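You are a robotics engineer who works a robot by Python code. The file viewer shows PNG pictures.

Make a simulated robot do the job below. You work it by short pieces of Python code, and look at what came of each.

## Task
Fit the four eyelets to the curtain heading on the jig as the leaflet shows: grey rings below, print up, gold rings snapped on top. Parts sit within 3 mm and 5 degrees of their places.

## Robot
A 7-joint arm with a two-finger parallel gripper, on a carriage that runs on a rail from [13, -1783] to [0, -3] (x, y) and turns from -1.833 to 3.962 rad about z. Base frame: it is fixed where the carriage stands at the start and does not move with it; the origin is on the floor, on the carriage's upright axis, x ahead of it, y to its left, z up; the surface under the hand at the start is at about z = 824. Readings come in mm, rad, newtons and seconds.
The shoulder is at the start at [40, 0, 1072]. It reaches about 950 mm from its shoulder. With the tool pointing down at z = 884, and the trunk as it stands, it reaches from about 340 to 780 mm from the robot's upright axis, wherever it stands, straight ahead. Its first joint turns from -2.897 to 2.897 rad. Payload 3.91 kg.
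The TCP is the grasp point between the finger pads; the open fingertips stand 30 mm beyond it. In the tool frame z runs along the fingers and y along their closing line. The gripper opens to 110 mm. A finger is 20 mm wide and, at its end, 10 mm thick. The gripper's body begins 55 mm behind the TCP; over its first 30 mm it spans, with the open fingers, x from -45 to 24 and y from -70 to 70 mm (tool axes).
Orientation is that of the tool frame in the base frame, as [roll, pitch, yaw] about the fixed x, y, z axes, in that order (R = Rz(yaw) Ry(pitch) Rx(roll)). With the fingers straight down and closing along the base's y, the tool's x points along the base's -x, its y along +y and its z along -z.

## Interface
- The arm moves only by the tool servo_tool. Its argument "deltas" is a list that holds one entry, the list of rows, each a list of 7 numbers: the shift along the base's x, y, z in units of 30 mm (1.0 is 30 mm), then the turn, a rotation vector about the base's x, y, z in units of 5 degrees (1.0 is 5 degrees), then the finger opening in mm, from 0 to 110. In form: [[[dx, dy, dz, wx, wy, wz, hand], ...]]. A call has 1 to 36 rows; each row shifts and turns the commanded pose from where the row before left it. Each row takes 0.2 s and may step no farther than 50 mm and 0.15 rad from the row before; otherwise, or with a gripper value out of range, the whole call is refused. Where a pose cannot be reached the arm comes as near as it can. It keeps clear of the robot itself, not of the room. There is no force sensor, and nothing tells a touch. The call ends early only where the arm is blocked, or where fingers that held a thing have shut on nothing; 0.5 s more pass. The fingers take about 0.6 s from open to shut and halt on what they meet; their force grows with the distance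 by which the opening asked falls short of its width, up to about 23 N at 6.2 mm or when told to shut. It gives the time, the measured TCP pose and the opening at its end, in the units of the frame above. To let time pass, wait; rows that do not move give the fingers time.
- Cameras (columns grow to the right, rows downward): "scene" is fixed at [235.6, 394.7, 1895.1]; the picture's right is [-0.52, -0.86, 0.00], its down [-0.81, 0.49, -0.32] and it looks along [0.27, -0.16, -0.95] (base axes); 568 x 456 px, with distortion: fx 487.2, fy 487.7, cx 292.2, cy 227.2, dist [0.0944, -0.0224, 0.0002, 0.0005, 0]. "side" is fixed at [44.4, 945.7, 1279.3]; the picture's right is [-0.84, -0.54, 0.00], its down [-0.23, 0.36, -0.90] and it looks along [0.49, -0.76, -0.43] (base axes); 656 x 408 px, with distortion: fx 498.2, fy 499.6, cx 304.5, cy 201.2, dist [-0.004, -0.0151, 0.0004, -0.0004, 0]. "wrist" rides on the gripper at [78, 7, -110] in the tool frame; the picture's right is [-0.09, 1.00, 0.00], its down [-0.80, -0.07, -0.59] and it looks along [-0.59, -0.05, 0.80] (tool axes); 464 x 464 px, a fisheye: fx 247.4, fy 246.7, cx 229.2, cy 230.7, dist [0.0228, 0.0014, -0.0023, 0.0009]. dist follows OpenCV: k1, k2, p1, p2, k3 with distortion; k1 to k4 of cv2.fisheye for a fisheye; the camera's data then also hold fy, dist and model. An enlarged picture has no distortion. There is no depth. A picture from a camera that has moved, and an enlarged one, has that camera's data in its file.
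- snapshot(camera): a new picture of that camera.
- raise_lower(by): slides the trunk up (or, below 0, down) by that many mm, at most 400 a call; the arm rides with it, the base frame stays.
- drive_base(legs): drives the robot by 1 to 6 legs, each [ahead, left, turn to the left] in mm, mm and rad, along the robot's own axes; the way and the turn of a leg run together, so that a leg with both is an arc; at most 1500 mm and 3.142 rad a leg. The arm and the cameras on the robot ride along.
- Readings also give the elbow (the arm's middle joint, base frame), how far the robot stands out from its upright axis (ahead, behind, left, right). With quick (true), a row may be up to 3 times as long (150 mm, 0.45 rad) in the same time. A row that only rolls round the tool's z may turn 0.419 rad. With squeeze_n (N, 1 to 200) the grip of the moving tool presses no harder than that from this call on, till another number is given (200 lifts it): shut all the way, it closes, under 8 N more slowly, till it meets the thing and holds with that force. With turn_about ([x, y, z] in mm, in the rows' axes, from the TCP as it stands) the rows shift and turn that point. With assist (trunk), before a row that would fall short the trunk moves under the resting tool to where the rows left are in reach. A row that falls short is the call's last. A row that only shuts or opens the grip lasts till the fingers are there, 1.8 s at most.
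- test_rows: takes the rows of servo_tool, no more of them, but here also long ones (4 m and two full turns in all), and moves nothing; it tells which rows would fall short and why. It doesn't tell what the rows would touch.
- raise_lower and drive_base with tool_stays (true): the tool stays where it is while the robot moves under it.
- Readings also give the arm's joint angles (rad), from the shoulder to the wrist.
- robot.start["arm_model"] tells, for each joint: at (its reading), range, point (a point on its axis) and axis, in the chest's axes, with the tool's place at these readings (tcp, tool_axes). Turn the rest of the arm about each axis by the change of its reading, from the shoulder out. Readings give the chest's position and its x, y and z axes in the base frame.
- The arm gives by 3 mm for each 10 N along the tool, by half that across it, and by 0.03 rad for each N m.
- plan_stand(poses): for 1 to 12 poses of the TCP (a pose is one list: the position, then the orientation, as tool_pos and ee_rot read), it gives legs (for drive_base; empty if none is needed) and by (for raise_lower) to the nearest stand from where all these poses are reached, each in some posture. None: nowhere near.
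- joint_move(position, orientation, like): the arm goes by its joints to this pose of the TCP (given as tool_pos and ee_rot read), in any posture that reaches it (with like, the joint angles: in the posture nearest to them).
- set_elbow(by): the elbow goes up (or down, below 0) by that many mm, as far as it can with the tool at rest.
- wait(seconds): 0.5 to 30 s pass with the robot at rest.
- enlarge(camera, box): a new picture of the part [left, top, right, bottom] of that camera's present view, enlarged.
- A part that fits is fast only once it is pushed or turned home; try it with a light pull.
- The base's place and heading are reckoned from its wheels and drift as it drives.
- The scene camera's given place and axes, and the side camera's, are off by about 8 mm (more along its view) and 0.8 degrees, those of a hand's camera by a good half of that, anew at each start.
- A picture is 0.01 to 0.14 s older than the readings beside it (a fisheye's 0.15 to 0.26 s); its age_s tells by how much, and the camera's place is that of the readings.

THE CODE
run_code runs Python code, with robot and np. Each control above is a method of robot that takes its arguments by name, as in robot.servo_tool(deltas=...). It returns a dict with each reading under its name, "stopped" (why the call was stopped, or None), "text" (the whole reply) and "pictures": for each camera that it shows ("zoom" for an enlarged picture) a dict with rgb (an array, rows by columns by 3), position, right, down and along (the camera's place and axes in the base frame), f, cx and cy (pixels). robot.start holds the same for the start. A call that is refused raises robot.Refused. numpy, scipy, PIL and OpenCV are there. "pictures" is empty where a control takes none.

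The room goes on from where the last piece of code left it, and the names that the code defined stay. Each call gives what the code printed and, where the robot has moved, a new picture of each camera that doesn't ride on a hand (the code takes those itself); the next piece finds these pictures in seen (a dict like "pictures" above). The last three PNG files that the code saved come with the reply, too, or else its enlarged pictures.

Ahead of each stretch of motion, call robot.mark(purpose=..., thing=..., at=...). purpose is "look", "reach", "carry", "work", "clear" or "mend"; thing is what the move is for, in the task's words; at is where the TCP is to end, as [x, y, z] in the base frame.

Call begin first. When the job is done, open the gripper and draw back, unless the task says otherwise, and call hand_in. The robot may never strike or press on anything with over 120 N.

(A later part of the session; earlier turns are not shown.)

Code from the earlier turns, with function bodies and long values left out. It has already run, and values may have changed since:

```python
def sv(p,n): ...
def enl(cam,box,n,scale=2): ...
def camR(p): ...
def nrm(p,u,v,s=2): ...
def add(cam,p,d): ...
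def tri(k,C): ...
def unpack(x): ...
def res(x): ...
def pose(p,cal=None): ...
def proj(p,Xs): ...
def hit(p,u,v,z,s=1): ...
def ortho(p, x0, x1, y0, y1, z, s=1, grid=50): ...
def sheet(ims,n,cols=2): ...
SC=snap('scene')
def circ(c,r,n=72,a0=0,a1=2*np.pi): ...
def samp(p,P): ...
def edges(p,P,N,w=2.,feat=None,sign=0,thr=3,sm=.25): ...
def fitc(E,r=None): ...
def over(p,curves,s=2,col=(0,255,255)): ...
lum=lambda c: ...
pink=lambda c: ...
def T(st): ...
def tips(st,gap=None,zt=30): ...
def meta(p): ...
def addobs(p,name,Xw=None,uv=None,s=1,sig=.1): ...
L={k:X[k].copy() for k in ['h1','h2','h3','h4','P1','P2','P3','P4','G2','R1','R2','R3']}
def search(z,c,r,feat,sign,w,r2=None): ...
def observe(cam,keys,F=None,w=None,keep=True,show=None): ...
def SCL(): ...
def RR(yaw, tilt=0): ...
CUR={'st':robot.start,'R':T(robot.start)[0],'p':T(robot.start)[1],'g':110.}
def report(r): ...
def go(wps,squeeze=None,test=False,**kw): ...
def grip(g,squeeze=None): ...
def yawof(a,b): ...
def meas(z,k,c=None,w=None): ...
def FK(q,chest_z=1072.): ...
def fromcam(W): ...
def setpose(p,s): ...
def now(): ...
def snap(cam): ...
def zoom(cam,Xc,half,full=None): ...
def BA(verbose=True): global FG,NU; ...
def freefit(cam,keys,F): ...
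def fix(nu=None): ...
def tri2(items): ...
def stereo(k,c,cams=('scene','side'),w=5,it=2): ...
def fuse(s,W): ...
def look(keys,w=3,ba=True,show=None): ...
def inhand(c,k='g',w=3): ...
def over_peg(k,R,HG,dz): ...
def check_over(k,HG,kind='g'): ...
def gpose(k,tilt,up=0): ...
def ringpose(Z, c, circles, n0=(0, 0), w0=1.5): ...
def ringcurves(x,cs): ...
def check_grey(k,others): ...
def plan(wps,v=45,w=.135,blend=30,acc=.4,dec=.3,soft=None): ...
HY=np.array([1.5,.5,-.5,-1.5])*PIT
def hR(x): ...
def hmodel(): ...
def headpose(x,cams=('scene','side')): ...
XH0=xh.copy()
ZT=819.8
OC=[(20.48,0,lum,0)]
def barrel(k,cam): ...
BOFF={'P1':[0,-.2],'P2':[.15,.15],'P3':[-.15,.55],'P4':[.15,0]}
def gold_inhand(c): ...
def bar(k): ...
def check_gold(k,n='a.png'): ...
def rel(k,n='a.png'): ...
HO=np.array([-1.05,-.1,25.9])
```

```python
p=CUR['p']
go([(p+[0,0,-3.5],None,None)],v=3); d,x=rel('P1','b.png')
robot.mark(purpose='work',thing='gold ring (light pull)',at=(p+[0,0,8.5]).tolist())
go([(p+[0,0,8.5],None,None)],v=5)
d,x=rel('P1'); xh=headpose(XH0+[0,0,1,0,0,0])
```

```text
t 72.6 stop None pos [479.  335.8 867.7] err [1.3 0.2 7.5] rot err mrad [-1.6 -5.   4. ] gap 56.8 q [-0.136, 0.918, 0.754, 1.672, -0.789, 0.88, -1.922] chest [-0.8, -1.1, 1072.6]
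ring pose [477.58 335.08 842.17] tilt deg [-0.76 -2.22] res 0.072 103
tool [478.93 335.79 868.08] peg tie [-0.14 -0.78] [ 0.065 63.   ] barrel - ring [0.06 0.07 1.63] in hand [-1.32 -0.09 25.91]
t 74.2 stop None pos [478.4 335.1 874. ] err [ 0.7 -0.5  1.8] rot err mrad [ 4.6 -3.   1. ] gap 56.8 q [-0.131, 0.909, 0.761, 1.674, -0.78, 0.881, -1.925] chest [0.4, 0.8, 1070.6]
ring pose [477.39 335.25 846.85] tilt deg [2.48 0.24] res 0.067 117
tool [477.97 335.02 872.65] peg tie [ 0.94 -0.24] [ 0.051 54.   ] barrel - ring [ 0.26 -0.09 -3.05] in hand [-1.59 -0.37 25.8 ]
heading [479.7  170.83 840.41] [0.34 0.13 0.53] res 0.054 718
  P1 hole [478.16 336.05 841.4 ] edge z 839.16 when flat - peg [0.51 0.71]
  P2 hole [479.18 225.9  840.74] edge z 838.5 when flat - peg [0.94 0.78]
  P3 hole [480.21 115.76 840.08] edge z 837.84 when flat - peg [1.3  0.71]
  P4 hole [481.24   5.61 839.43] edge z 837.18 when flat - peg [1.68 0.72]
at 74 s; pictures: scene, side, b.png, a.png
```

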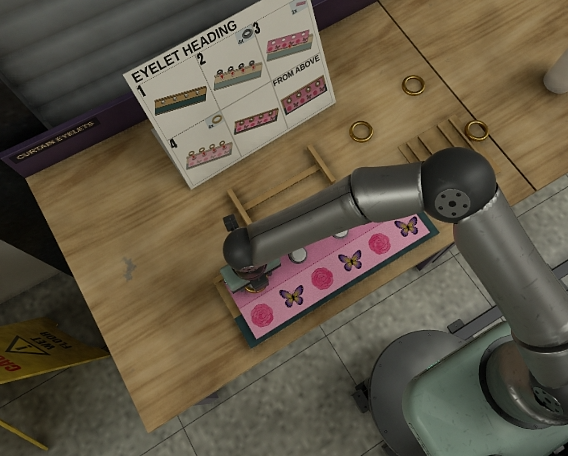

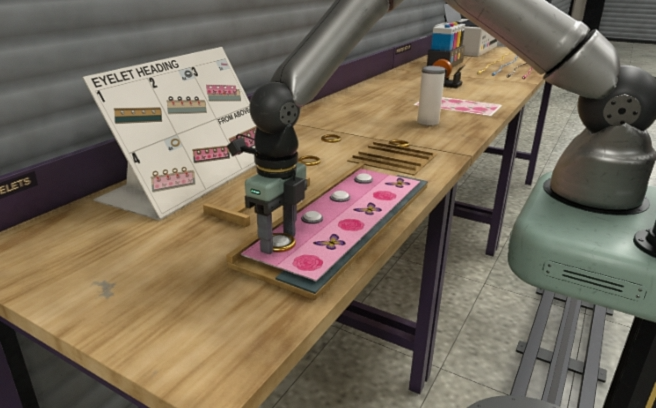

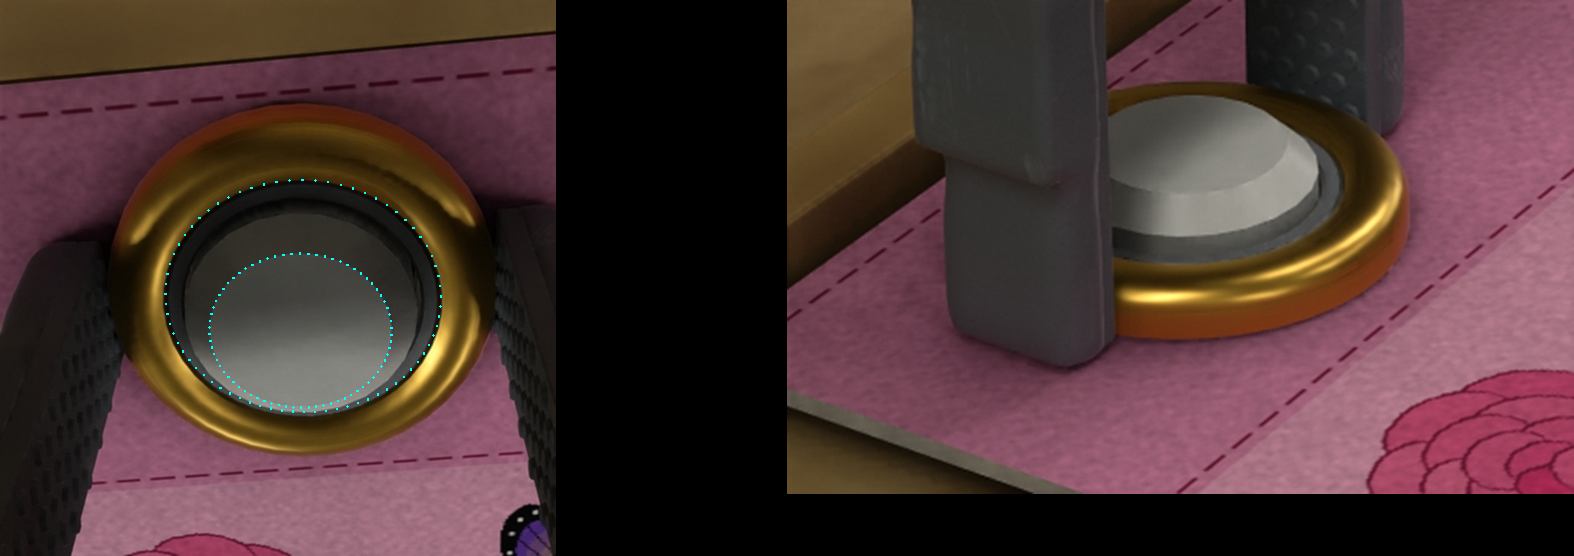

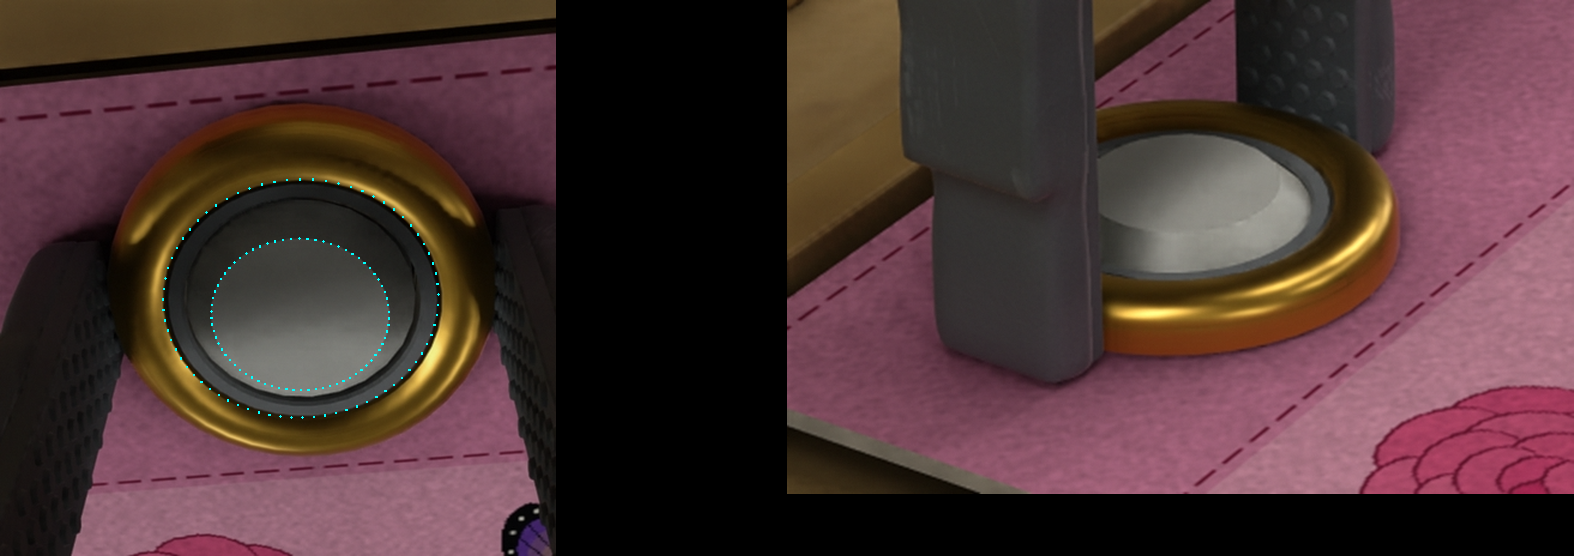

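```python
go([(CUR['p']+[0,0,-4.3],None,None)],v=5)
robot.mark(purpose='clear',thing='gold ring',at=(CUR['p']+[0,0,30]).tolist())
grip(70)
xh=headpose(XH0)
def reach_gold(k,R,up=34,off=(-1.5,0)):
    o=L[k]; p=CUR['p']; zt=o[2]+25.5
    robot.mark(purpose='reach',thing='gold ring',at=[o[0],o[1],zt])
    q=np.array([o[0]+off[0],o[1]+off[1],o[2]])-R[:,2]*25.5
    wps=[(p+[0,0,up],None,70),([q[0],q[1],p[2]+up-4],R,72),(q+[0,0,5],None,None)]
    rows=plan(wps+[(q,None,None)],blend=14,soft=6)[0]; tx=robot.test_rows(deltas=[rows.tolist()])['text']; assert 'every row is in reach' in tx,tx
    go(wps,blend=14,soft=6)
    s_,W=now(); Z=[zoom('wrist',o,40,W),zoom('side',o+[0,0,4],[42,42,8])]
    f=fitc(edges(Z[0],*circ(o,20.48),2.5,lum,0,thr=5)); print('tool',s_['tool_pos'],'ring',f)
    sheet([over(z,tips(s_),1.2) for z in Z],'a.png'); return f
# leaflet clearance for the hand camera
a=hit(dict(SC,cam='scene'),335,103,ZT); print('leaflet right foot ~',a)
f=reach_gold('O1',RR(170))
```

```text
t 74.9 stop None pos [478.8 336.3 868.6] err [1.1 0.7 0.7] rot err mrad [-0.6 -3.   1. ] gap 56.8 q [-0.134, 0.915, 0.754, 1.672, -0.784, 0.88, -1.922] chest [0.4, 0.8, 1070.6]
t 75.5 stop None pos [478.9 336.6 868.5] err [1.2 1.  0.6] rot err mrad [-0.6 -5.   1. ] gap 69.5 q [-0.134, 0.916, 0.754, 1.672, -0.785, 0.88, -1.922] chest [0.3, 0.7, 1070.6]
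heading [479.57 169.19 837.89] [-0.01  0.04  0.47] res 0.052 654
  P1 hole [478.22 334.41 837.87] edge z 835.45 when flat - peg [ 0.57 -0.94]
  P2 hole [479.12 224.27 837.88] edge z 835.46 when flat - peg [ 0.88 -0.87]
  P3 hole [480.02 114.12 837.89] edge z 835.47 when flat - peg [ 1.12 -0.94]
  P4 hole [480.92   3.97 837.91] edge z 835.48 when flat - peg [ 1.37 -0.94]
leaflet right foot ~ [774.49  -63.945 819.8  ]
t 79.0 stop None pos [669.7 -73.  854.6] err [ 0.4 -0.5 -1.2] rot err mrad [ 1.6 -0.3  3.5] gap 72.8 q [0.511, 1.084, 0.71, 1.302, -0.74, 1.021, -2.655] chest [0.5, 0.7, 1070.3]
tool [670.328 -73.247 854.136] ring [673.968 -71.952  20.226   0.065  53.   ]
at 79 s; pictures: scene, side, a.png
```

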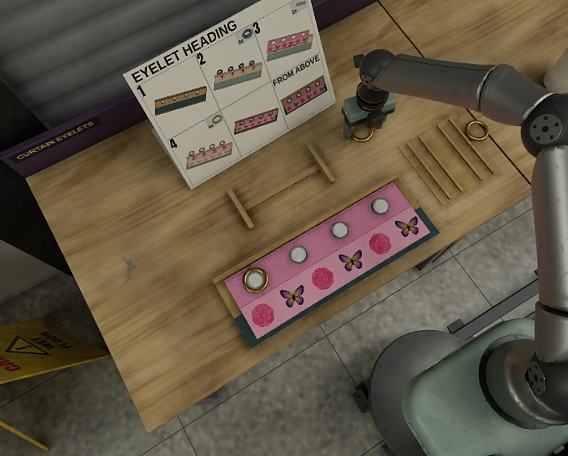

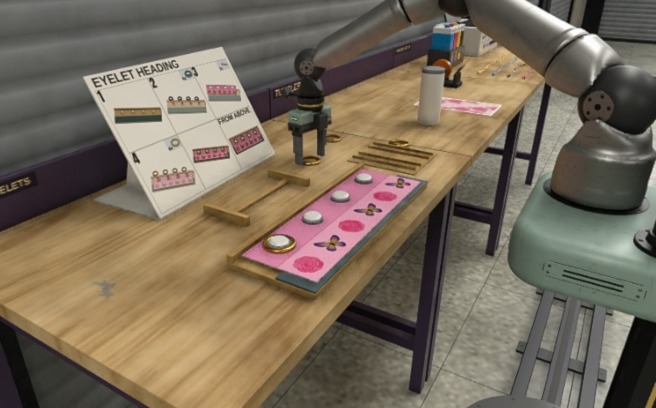

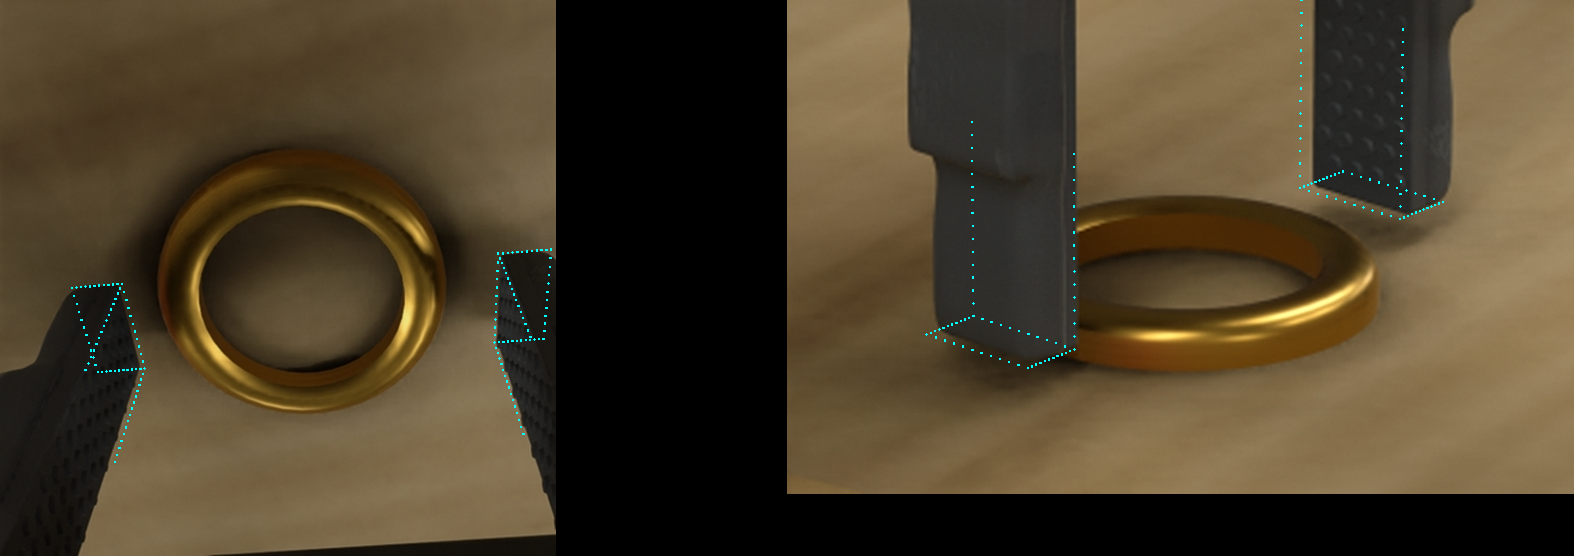

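```python
def barrels(keys):
    for k in keys:
        z=zoom('scene',L[k]-[0,0,7],[26,26,6]); pc,f=meas(z,k); c=pc-[0,0,6.5]
        for w in(1.1,.7): e=fitc(edges(z,*circ(c,20.2),w,pink,1,thr=5)); c[:2]=e[:2]
        print(k,(pc-L[k])[:2].round(2),'barrel off',(e[:2]-pc[:2]).round(2),e[2:])
        if f[3]<.1 and e[3]<.2 and e[4]>45 and np.linalg.norm(e[:2]-pc[:2])<1.1: BOFF[k]=e[:2]-pc[:2]
barrels(['P2','P3','P4'])
go([(CUR['p']+[1.5,.8,-4.6],None,66)],v=6)
grip(0,23)
assert 53<CUR['st']['finger_gap']<60
def gold_h(c):
    h,z,c=gold_inhand(c); f=fitc(edges(z,*circ(c,20.5),1,lum,0,thr=5)); t=pose(z)[1]; c=t+(c-t)*20.6/f[2]
    R,tt=T(CUR['est']); h=R.T@(c-tt); print('in hand by size',h.round(2)); ringpose([z],c,[(20.6,0,lum,0)]); return h
HO=gold_h(np.r_[CUR['st']['tool_pos'][:2],825.3])
Rn=RR(180); pk=bar('P2')+[-.6,.3,5.8+8.5]-Rn@HO
robot.mark(purpose='carry',thing='gold ring',at=(pk-[0,0,15]).tolist())
p=CUR['p']
go([([p[0],p[1],pk[2]+17],None,None),(pk+[0,0,17],Rn,None),(pk,None,None)],blend=14,soft=4,v=40)
d,x=rel('P2')
```

```text
P2 [0.01 0.1 ] barrel off [-0.05 -0.27] [20.345  0.071 62.   ]
P3 [ 0.02 -0.04] barrel off [ 0.09 -0.06] [20.308  0.062 62.   ]
P4 [-0.03 -0.04] barrel off [0.32 0.14] [20.313  0.035 66.   ]
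t 79.9 stop None pos [670.4 -71.7 850. ] err [-0.4 -0.  -1.2] rot err mrad [1.9 1.7 1.5] gap 65.7 q [0.504, 1.096, 0.705, 1.292, -0.742, 1.019, -2.653] chest [0.3, 0.7, 1070.3]
t 80.8 stop None pos [670.4 -71.8 849.9] err [-0.4 -0.1 -1.3] rot err mrad [-0.2  2.1  1.5] gap 55.9 q [0.504, 1.096, 0.705, 1.292, -0.742, 1.019, -2.653] chest [0.4, 0.7, 1070.3]
tool [671.3  -71.85 849.67] ring [670.83 -71.69 825.3 ] [20.595  0.042 68.   ] in hand [-0.44 -0.08 24.37]
in hand by size [-0.46 -0.08 24.41]
ring pose [670.63 -71.63 824.94] tilt deg [0.12 0.28] res 0.048 92
t 84.1 stop None pos [480.  226.2 881.4] err [ 1.9  1.1 -1.1] rot err mrad [-0.6  0.  -3. ] gap 55.9 q [0.112, 0.792, 0.775, 1.89, -0.778, 0.792, -2.044] chest [0.3, 0.7, 1070.9]
ring pose [479.55 225.84 856.88] tilt deg [ 0.02 -0.33] res 0.052 155
tool [479.81 226.37 880.66] peg tie [-0.19 -0.58] [ 0.15 62.  ] barrel - ring [ -1.36  -0.98 -13.08] in hand [-0.07 -0.08 23.78]
at 84 s; pictures: scene, side, a.png
```

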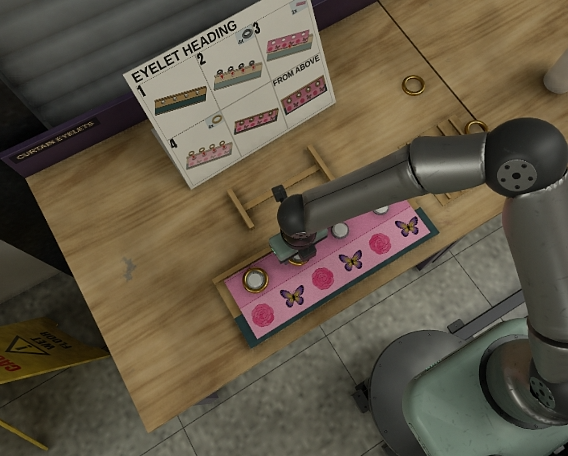

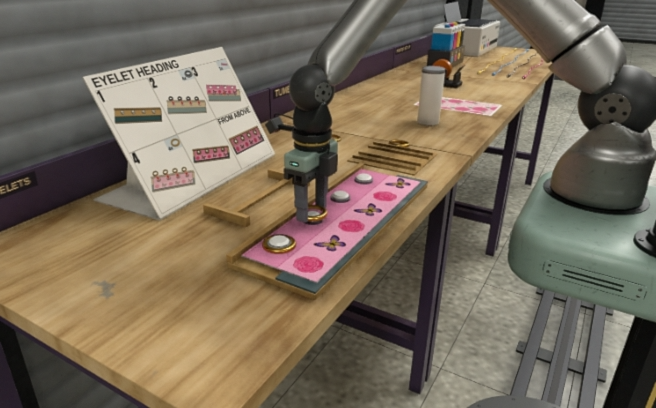

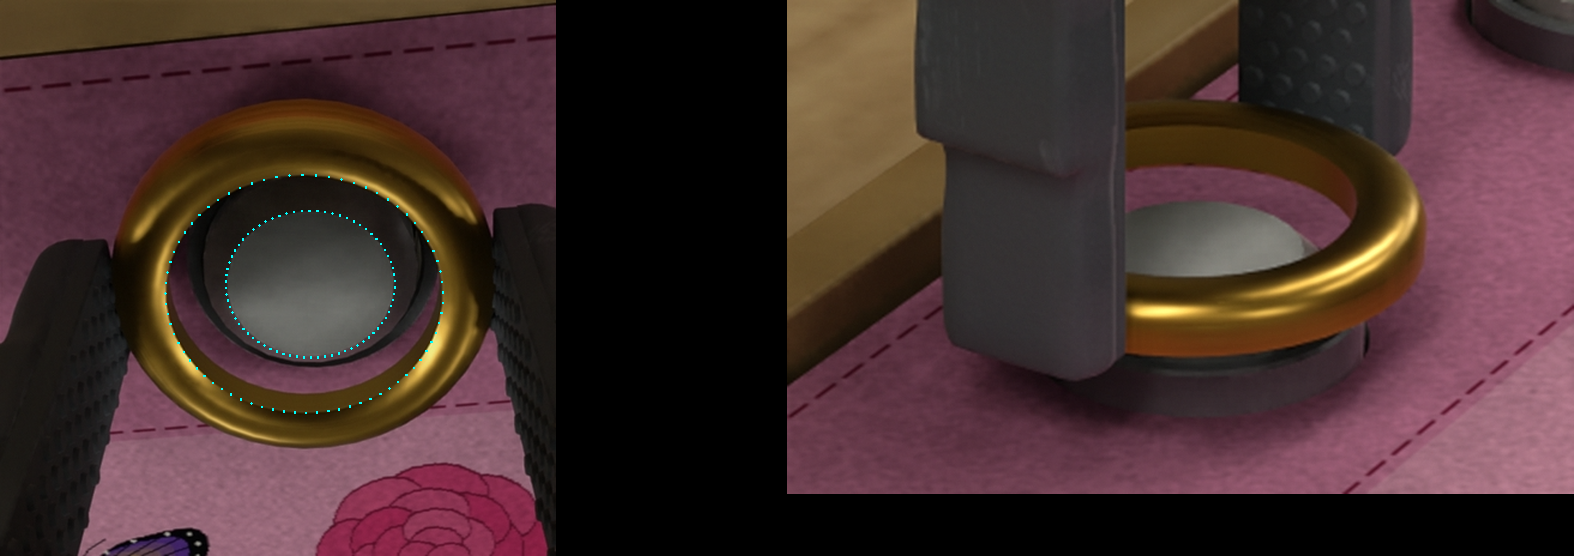

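```python
go([(CUR['p']+[d[0],d[1],-3],None,None),(CUR['p']+[d[0],d[1],d[2]+6.3],None,None)],v=5,blend=1)
d,x=rel('P2')
```

```text
t 85.0 stop None pos [478.8 223.5 874.5] err [ 2.1 -0.6 -1.2] rot err mrad [-0.6  0.  -3. ] gap 55.9 q [0.11, 0.798, 0.766, 1.901, -0.787, 0.777, -2.035] chest [0.5, 0.7, 1070.8]
ring pose [475.93 223.54 849.93] tilt deg [-0.26  0.06] res 0.04 104
tool [478.19 223.61 874.13] peg tie [-1.95 -0.19] [ 0.162 58.   ] barrel - ring [ 2.26  1.32 -6.13] in hand [-0.3  -0.15 24.19]
at 85 s; pictures: scene, side, a.png
```

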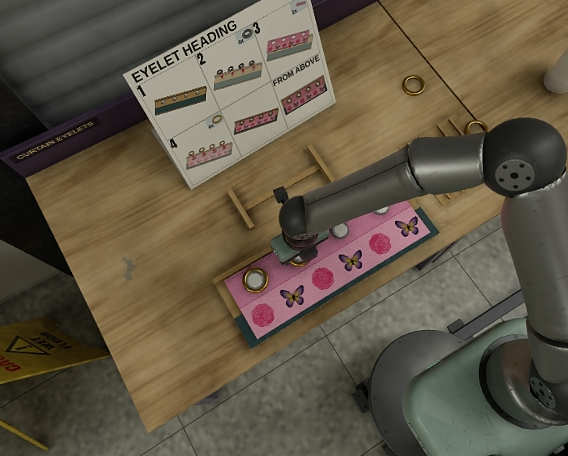

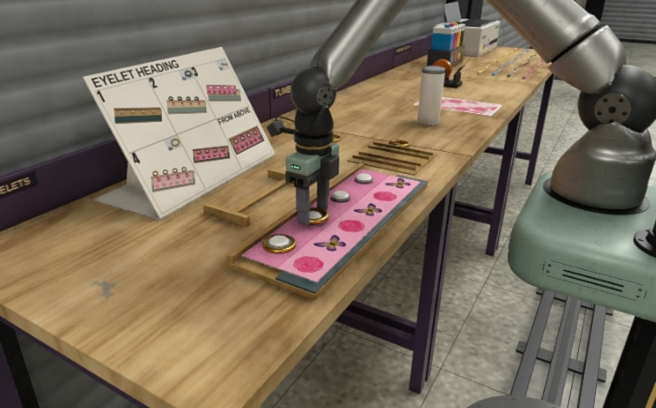

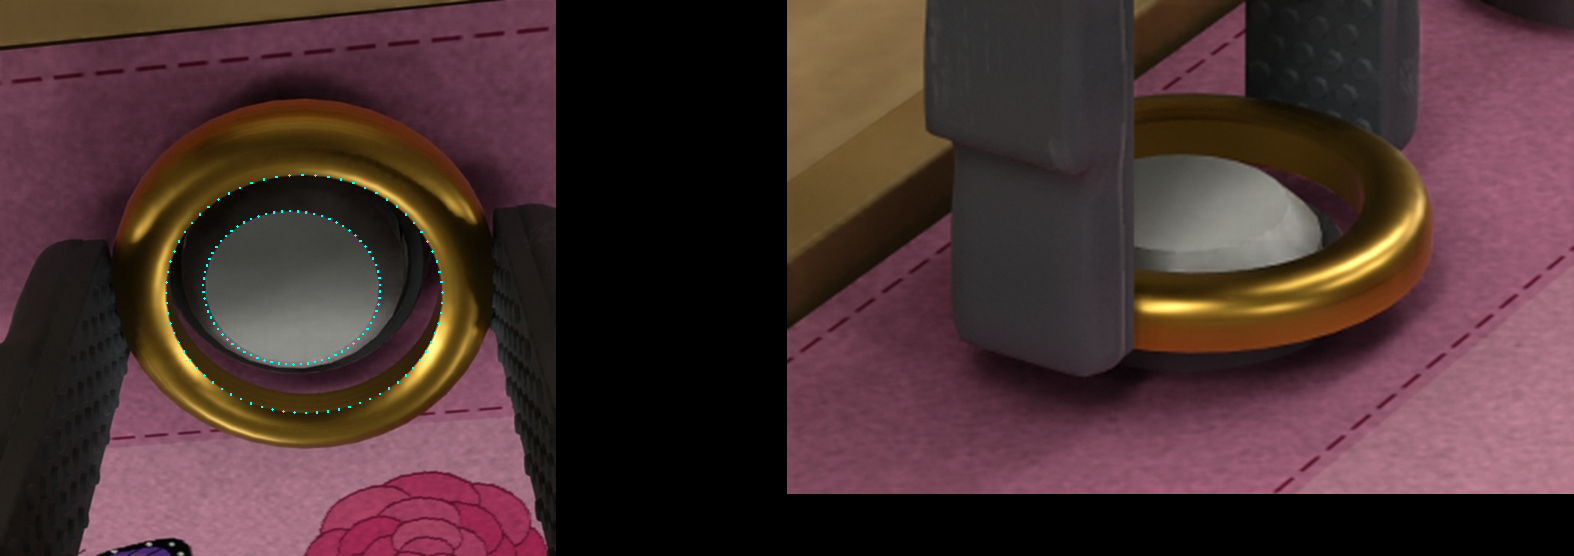

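```python
def rel(k,n='a.png'):
    s_,W=now(); R,t=T(s_); c=t+R@HO
    z=zoom('wrist',c,38,W); zs=zoom('side',c-[0,0,5],[33,36,8])
    pc,f=meas(z,k,w=3.2); sh=L[k]-pc
    Rh_=hR(xh); yk=HY[int(k[1])-1]; P=np.c_[np.full(50,34.7),yk+np.linspace(-25,25,50),np.zeros(50)]@Rh_.T+xh[:3]
    ze=zoom('wrist',P.mean(0),[14,28,3],W); E=edges(ze,P,np.tile(-Rh_[:,0],(50,1)),3.5,pink,1,thr=10); ex=34.7-np.median(((E-xh[:3])@Rh_)[:,0])
    print('peg tie',sh[:2].round(2),f[3:],'edge tie x',round(ex,2),len(E))
    if len(E)>25: sh[0]=ex if abs(ex-sh[0])>.6 else (ex+sh[0])/2
    z['position']=z['position']+sh
    x=ringpose([z,zs],c+sh,OC,w0=2); d=bar(k)-x[:3]
    print('tool',t.round(2),'barrel - ring',d.round(2),'in hand',(R.T@(x[:3]-sh-t)).round(2))
    fs=fitc(edges(zs,*circ(x[:3],20.48),2,lum,0,thr=5),20.48); print('side alone, lateral',((fs[:2]-x[:2])@np.array([.85,.52])).round(2),fs[3:])
    sheet([over(z,ringcurves(x,[(20.48,0)])+[circ(L[k],13)[0]],1.2),over(zs,ringcurves(x,[(20.48,0)]),1.2)],n); return d,x
d,x=rel('P2')
```

```text
peg tie [-1.96 -0.12] [ 0.174 58.   ] edge tie x -1.65 50
ring pose [475.94 223.6  849.77] tilt deg [-0.23  0.37] res 0.048 103
tool [478.19 223.61 874.13] barrel - ring [ 2.25  1.27 -5.97] in hand [-0.43 -0.14 24.36]
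side alone, lateral -1.03 [ 1.108 31.   ]
at 85 s; pictures: a.png
```

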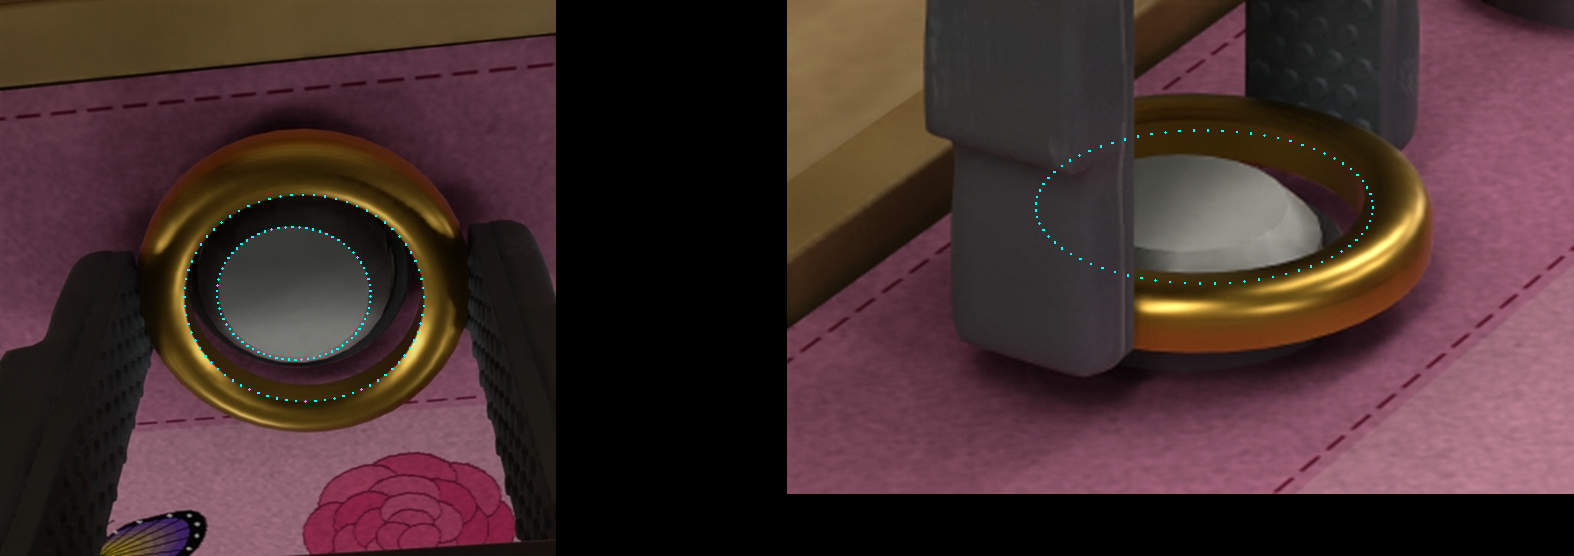

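```python
ZB=1.5
def rel(k,n='a.png'):
    global ZB
    s_,W=now(); R,t=T(s_); t=t+[0,0,ZB]; c=t+R@HO
    z=zoom('wrist',c,38,W); zs=zoom('side',c-[0,0,5],[33,36,8]); z['position']=z['position']+[0,0,ZB]
    pc,f=meas(z,k,w=3.2); sh=L[k]-pc
    Rh_=hR(xh); yk=HY[int(k[1])-1]; P=np.c_[np.full(50,34.7),yk+np.linspace(-25,25,50),np.zeros(50)]@Rh_.T+xh[:3]
    ze=zoom('wrist',P.mean(0),[14,28,3],W); ze['position']=ze['position']+[0,0,ZB]; E=edges(ze,P,np.tile(-Rh_[:,0],(50,1)),3.5,pink,1,thr=10); ex=34.7-np.median(((E-xh[:3])@Rh_)[:,0])
    print('peg tie',sh[:2].round(2),f[3:],'edge tie x',round(ex,2),len(E))
    if len(E)>25: sh[0]=ex if abs(ex-sh[0])>.6 else (ex+sh[0])/2
    z['position']=z['position']+sh; c=c+sh
    for w in(2.5,1): c[:2]=fitc(edges(z,*circ(c,20.5),w,lum,0,thr=5))[:2]
    tc=pose(z)[1]; u=(tc-c)/(tc-c)[2]; ds=np.arange(-3,3,.05); sc=[]
    for e in ds:
        a=samp(zs,circ(c+e*u,20.8,96)[0])[0]; b=samp(zs,circ(c+e*u,20.2,96)[0])[0]; sc.append(np.minimum(np.linalg.norm(a-b,axis=1),25).mean())
    e=ds[np.argmax(sc)]; x=ringpose([z,zs],c+e*u,OC,w0=.8); d=bar(k)-x[:3]
    print('ray shift',round(e,2),'tool',t.round(2),'barrel - ring',d.round(2),'in hand',(R.T@(x[:3]-sh-t)).round(2))
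    sheet([over(z,ringcurves(x,[(20.48,0)])+[circ(L[k],13)[0]],1.2),over(zs,ringcurves(x,[(20.48,0)]),1.2)],n); return d,x
d,x=rel('P2')
```

```text
peg tie [-1.27 -0.27] [ 0.076 58.   ] edge tie x -1.2 50
ring pose [474.88 224.21 848.64] tilt deg [-1.69  1.47] res 0.055 83
ray shift -3.0 tool [478.19 223.61 875.63] barrel - ring [ 3.3   0.66 -4.84] in hand [-2.05 -0.89 26.99]
at 85 s; pictures: a.png
```

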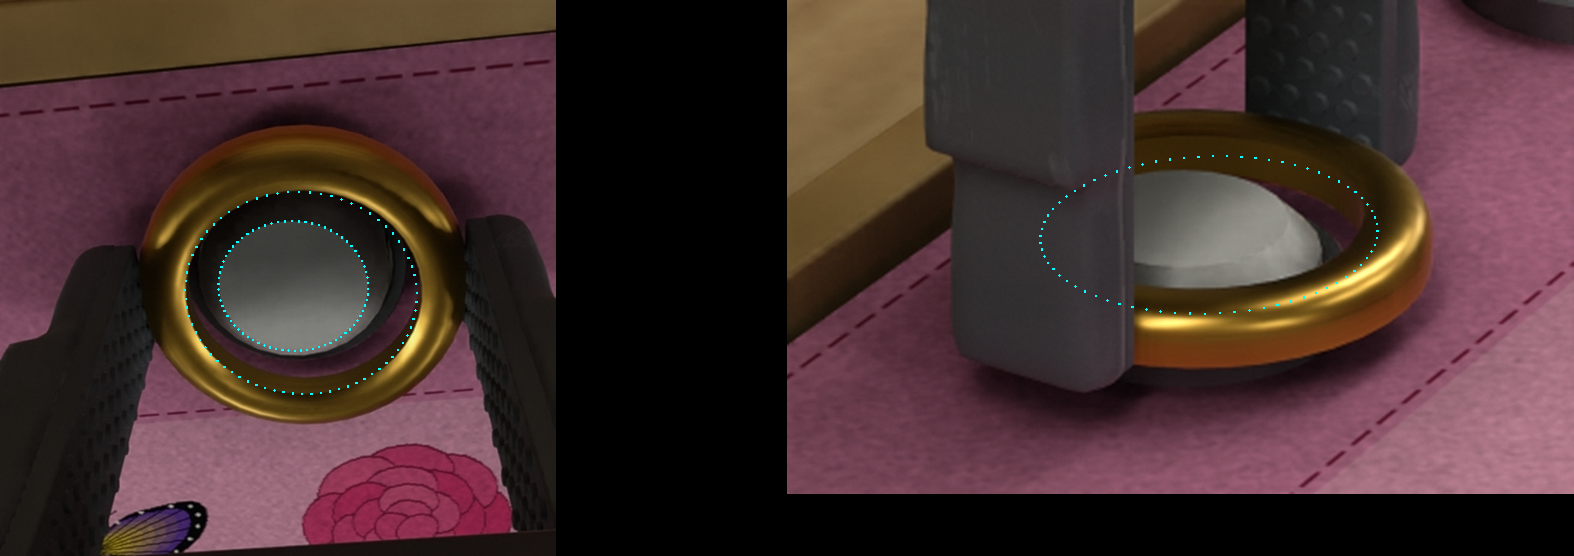

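```python
gold=lambda c:255*(c[...,1]-c[...,2])/(c.sum(-1)+10)
def rel(k,n='a.png'):
    s_,W=now(); R,t=T(s_); t=t+[0,0,ZB]; c=t+R@HO
    z=zoom('wrist',c,38,W); zs=zoom('side',c-[0,0,5],[33,36,8]); z['position']=z['position']+[0,0,ZB]
    pc,f=meas(z,k,w=3.2); sh=L[k]-pc
    Rh_=hR(xh); yk=HY[int(k[1])-1]; P=np.c_[np.full(50,34.7),yk+np.linspace(-25,25,50),np.zeros(50)]@Rh_.T+xh[:3]
    ze=zoom('wrist',P.mean(0),[14,28,3],W); ze['position']=ze['position']+[0,0,ZB]; E=edges(ze,P,np.tile(-Rh_[:,0],(50,1)),3.5,pink,1,thr=10); ex=34.7-np.median(((E-xh[:3])@Rh_)[:,0])
    print('peg tie',sh[:2].round(2),f[3:],'edge tie x',round(ex,2),len(E))
    if len(E)>25: sh[0]=ex if abs(ex-sh[0])>.6 else (ex+sh[0])/2
    z['position']=z['position']+sh; c=c+sh
    for w in(1.2,.7): fr=fitc(edges(z,*circ(c,20.55),w,lum,0,thr=5)); c[:2]=fr[:2]
    tc=pose(z)[1]; u=(tc-c)/(tc-c)[2]; ds=np.arange(-3,3,.05); sc=[]
    g=lambda c,r:gold(samp(zs,circ(c,r,120)[0])[0])
    for e in ds:
        q=c+e*u; sc.append([np.maximum(g(q,20.9)-g(q,20.1),0).mean(),np.maximum(g(q-[0,0,5.8],28.6)-g(q-[0,0,5.8],29.4),0).mean()])
    es=ds[np.argmax(sc,0)]; x=np.r_[c+es.mean()*u,0,0]; d=bar(k)-x[:3]
    print('ray shift',es.round(2),'r',fr[2].round(2),'tool',t.round(2),'barrel - ring',d.round(2),'in hand',(R.T@(x[:3]-sh-t)).round(2))
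    sheet([over(z,ringcurves(x,[(20.48,0)])+[circ(L[k],13)[0]],1.2),over(zs,ringcurves(x,[(20.48,0),(29,-5.8)]),1.2)],n); return d,x
d,x=rel('P2')
```

```text
peg tie [-1.27 -0.26] [ 0.073 61.   ] edge tie x -1.2 50
ray shift [-0.2 -0.4] r 20.53 tool [478.19 223.61 875.63] barrel - ring [ 1.85  1.37 -7.12] in hand [-0.6  -0.17 24.71]
at 85 s; pictures: a.png
```

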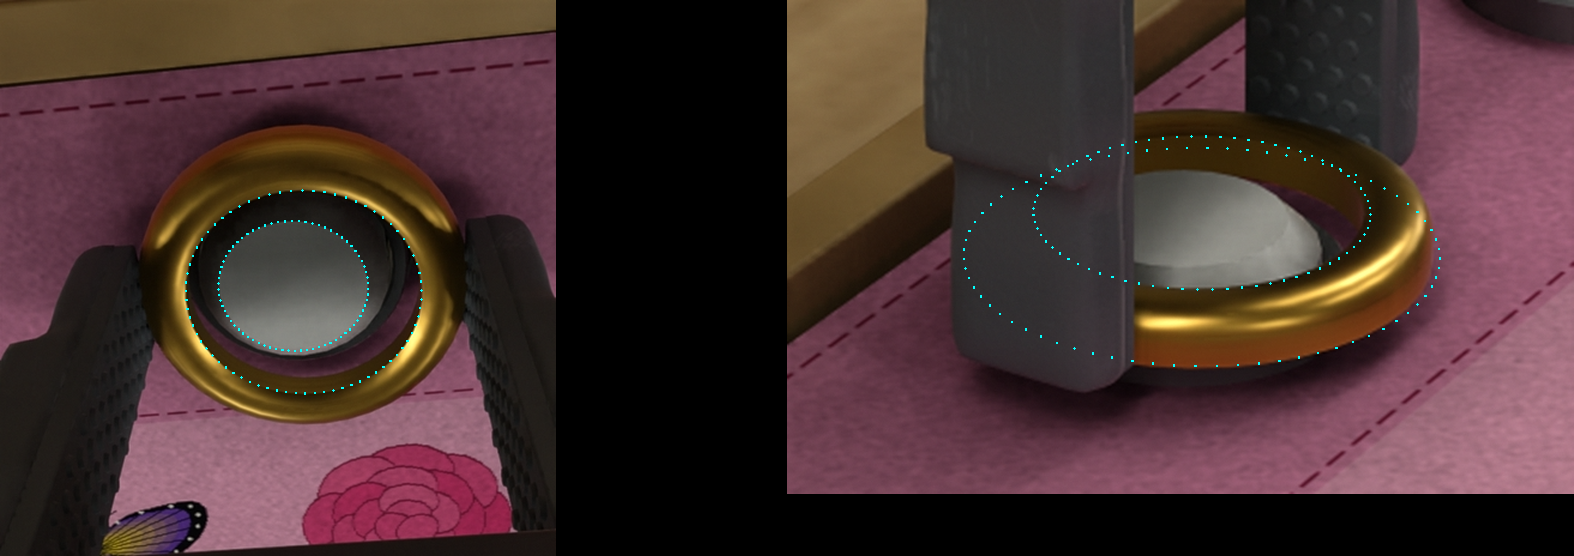

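```python
go([(CUR['p']+[.65,.55,-.4],None,None),(CUR['p']+[.65,.55,-3],None,None)],v=3,blend=.3)
d,x=rel('P2')
```

```text
t 86.0 stop None pos [478.5 224.1 871.6] err [ 1.2 -0.6 -1.1] rot err mrad [-0.6  0.  -3. ] gap 55.9 q [0.105, 0.805, 0.761, 1.897, -0.792, 0.773, -2.032] chest [0.3, 0.7, 1070.8]
peg tie [0.2  0.21] [ 0.07 56.  ] edge tie x -0.2 50
ray shift [-1.25 -1.6 ] r 20.53 tool [479.17 223.84 873.27] barrel - ring [ 0.3   0.58 -3.64] in hand [-1.28 -0.25 25.83]
at 86 s; pictures: scene, side, a.png
```

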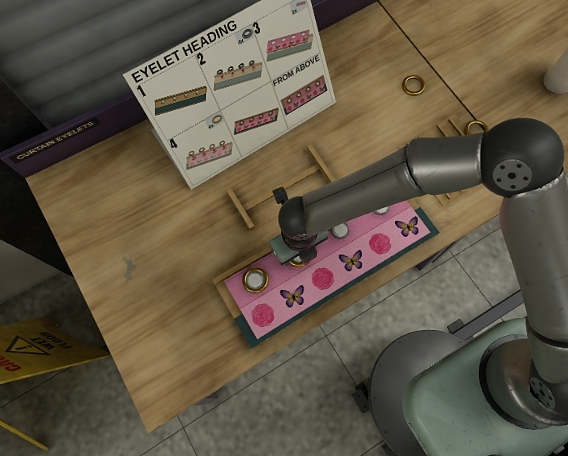

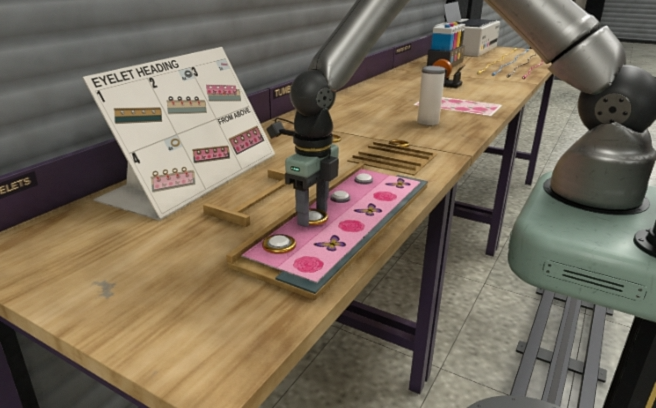

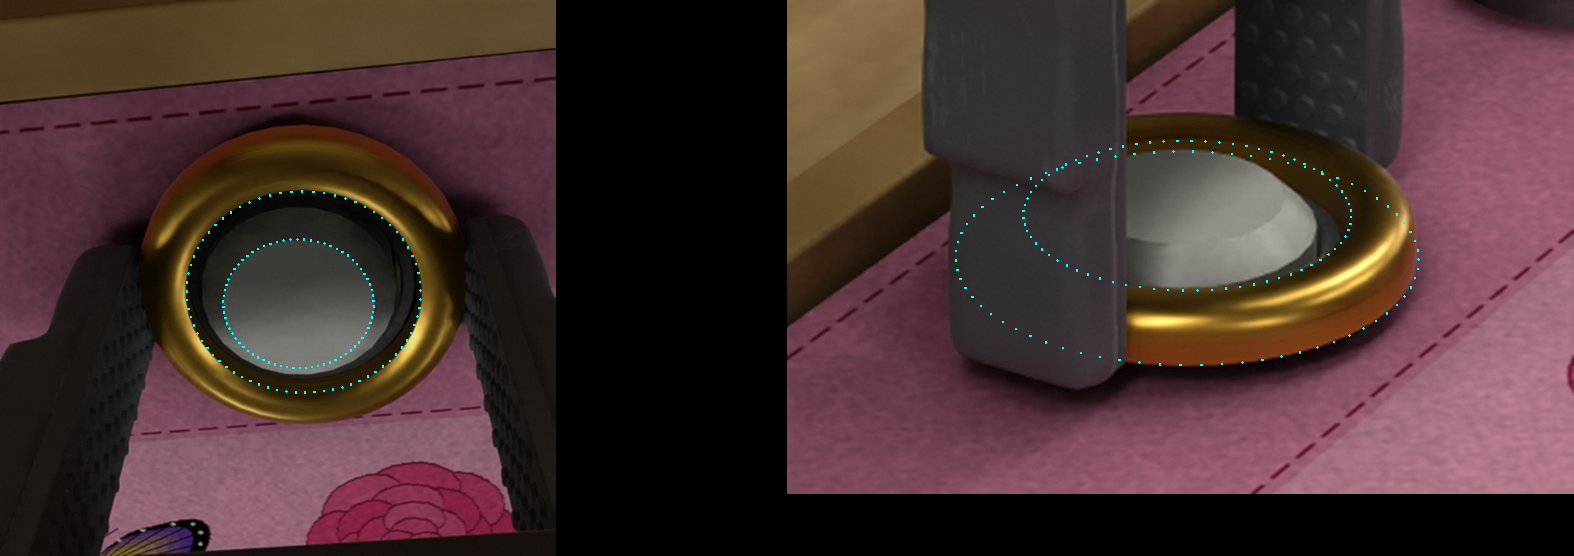

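```python
def press_pull(k,d):
    global xp
    p=CUR['p']+[d[0]*.3,d[1]*.4,d[2]]     # command at which the rim is flush
    robot.mark(purpose='work',thing='gold ring (press home)',at=p.tolist())
    go([(p+[0,0,-9.7],None,None)],v=3.5,dec=.5)
    zs=zoom('side',bar(k),[33,36,8]); zw=zoom('wrist',bar(k),36)
    robot.mark(purpose='work',thing='gold ring (light pull)',at=(p+[0,0,2]).tolist())
    go([(p+[0,0,1.8],None,None)],v=5)
    xp=headpose(XH0+[0,0,1.5,0,0,0])
    sheet([zw,zs,zoom('wrist',bar(k),36),zoom('side',bar(k),[33,36,8])],'a.png')
press_pull('P2',d)
```

```text
t 87.4 stop None pos [477.6 224.  868.6] err [ 0.2 -0.9  9.2] rot err mrad [-0.6 -6.  -1. ] gap 55.8 q [0.096, 0.812, 0.75, 1.895, -0.803, 0.764, -2.025] chest [0.0, -1.0, 1073.3]
t 88.6 stop None pos [479.  225.9 868.7] err [ 1.6  1.  -2.2] rot err mrad [-2.6 -2.  -2. ] gap 55.8 q [0.101, 0.808, 0.756, 1.897, -0.796, 0.768, -2.03] chest [0.8, -0.1, 1072.9]
heading [479.33 169.15 838.67] [0.02 0.01 0.41] res 0.052 688
  P1 hole [478.16 334.37 838.72] edge z 836.24 when flat - peg [ 0.51 -0.98]
  P2 hole [478.94 224.22 838.68] edge z 836.2 when flat - peg [ 0.7  -0.91]
  P3 hole [479.73 114.07 838.65] edge z 836.17 when flat - peg [ 0.82 -0.98]
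  P4 hole [480.51   3.93 838.61] edge z 836.13 when flat - peg [ 0.96 -0.98]
at 89 s; pictures: scene, side, a.png
```

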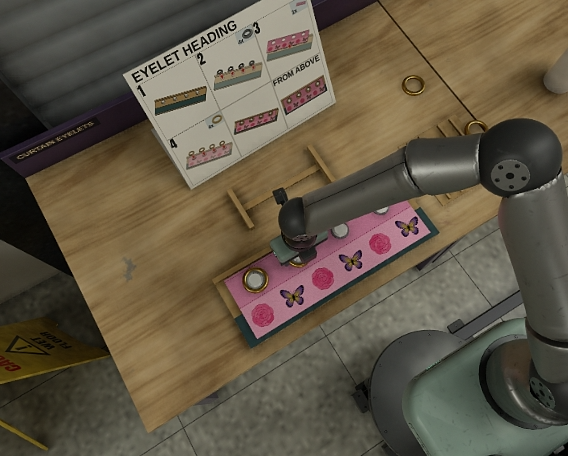

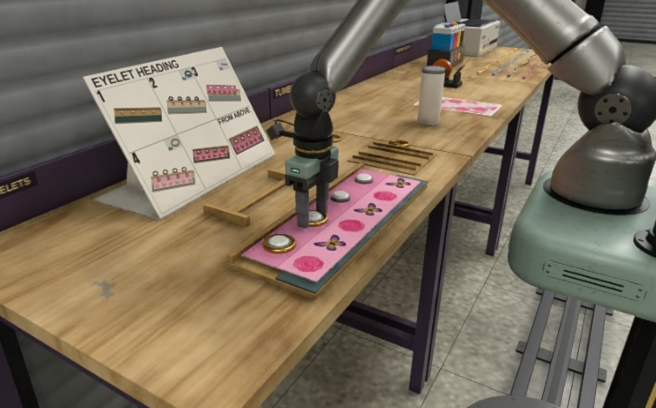

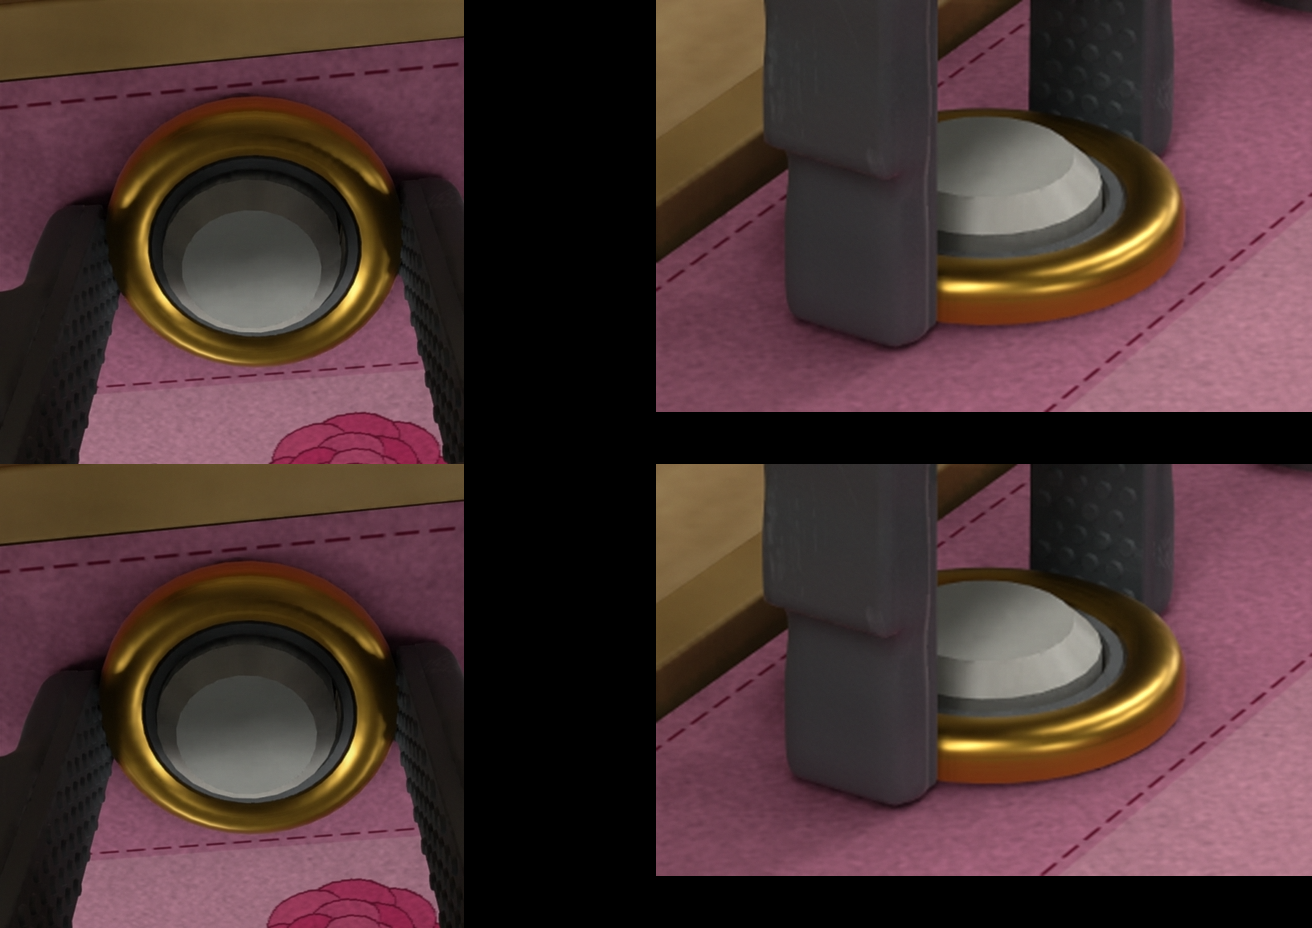

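```python
go([(CUR['p']+[0,0,2],None,None)],v=5)
xp=headpose(XH0+[0,-.8,2.5,0,0,0]); sheet([zoom('wrist',bar('P2'),36),zoom('side',bar('P2'),[33,36,8])],'b.png')
assert xp[2]>839.7
go([(CUR['p']+[0,0,-(xp[2]-837.9)-1],None,None)],v=5)
robot.mark(purpose='clear',thing='gold ring',at=(CUR['p']+[0,0,30]).tolist())
grip(70)
xh=headpose(XH0+[0,-.8,0,0,0,0])
```

```text
t 89.4 stop None pos [479.4 223.7 872.1] err [ 2.  -1.2 -0.8] rot err mrad [ 2.6 -1.  -3. ] gap 55.8 q [0.105, 0.801, 0.759, 1.901, -0.792, 0.768, -2.032] chest [0.9, 0.1, 1073.0]
heading [479.2  169.13 841.5 ] [ 0.13 -0.14  0.43] res 0.098 751
  P1 hole [477.98 334.35 841.86] edge z 839.1 when flat - peg [ 0.34 -0.99]
  P2 hole [478.79 224.21 841.62] edge z 838.86 when flat - peg [ 0.56 -0.92]
  P3 hole [479.61 114.06 841.38] edge z 838.61 when flat - peg [ 0.72 -0.99]
  P4 hole [480.43   3.91 841.13] edge z 838.37 when flat - peg [ 0.89 -0.99]
t 90.5 stop None pos [478.8 225.9 869.7] err [1.4 1.  1.4] rot err mrad [ 1.6 -1.  -3. ] gap 55.8 q [0.098, 0.808, 0.752, 1.899, -0.799, 0.763, -2.025] chest [0.8, -0.1, 1073.1]
t 91.1 stop None pos [478.6 225.9 869.6] err [1.2 1.  1.3] rot err mrad [ 1.6 -1.  -3. ] gap 69.9 q [0.098, 0.808, 0.754, 1.901, -0.799, 0.763, -2.026] chest [0.7, -0.1, 1073.1]
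heading [478.85 168.68 837.91] [0.   0.06 0.4 ] res 0.098 685
  P1 hole [477.69 333.9  837.92] edge z 835.53 when flat - peg [ 0.05 -1.45]
  P2 hole [478.47 223.75 837.91] edge z 835.52 when flat - peg [ 0.22 -1.38]
  P3 hole [479.24 113.61 837.91] edge z 835.52 when flat - peg [ 0.33 -1.45]
  P4 hole [480.01   3.46 837.91] edge z 835.52 when flat - peg [ 0.46 -1.45]
at 91 s; pictures: scene, side, b.png
```

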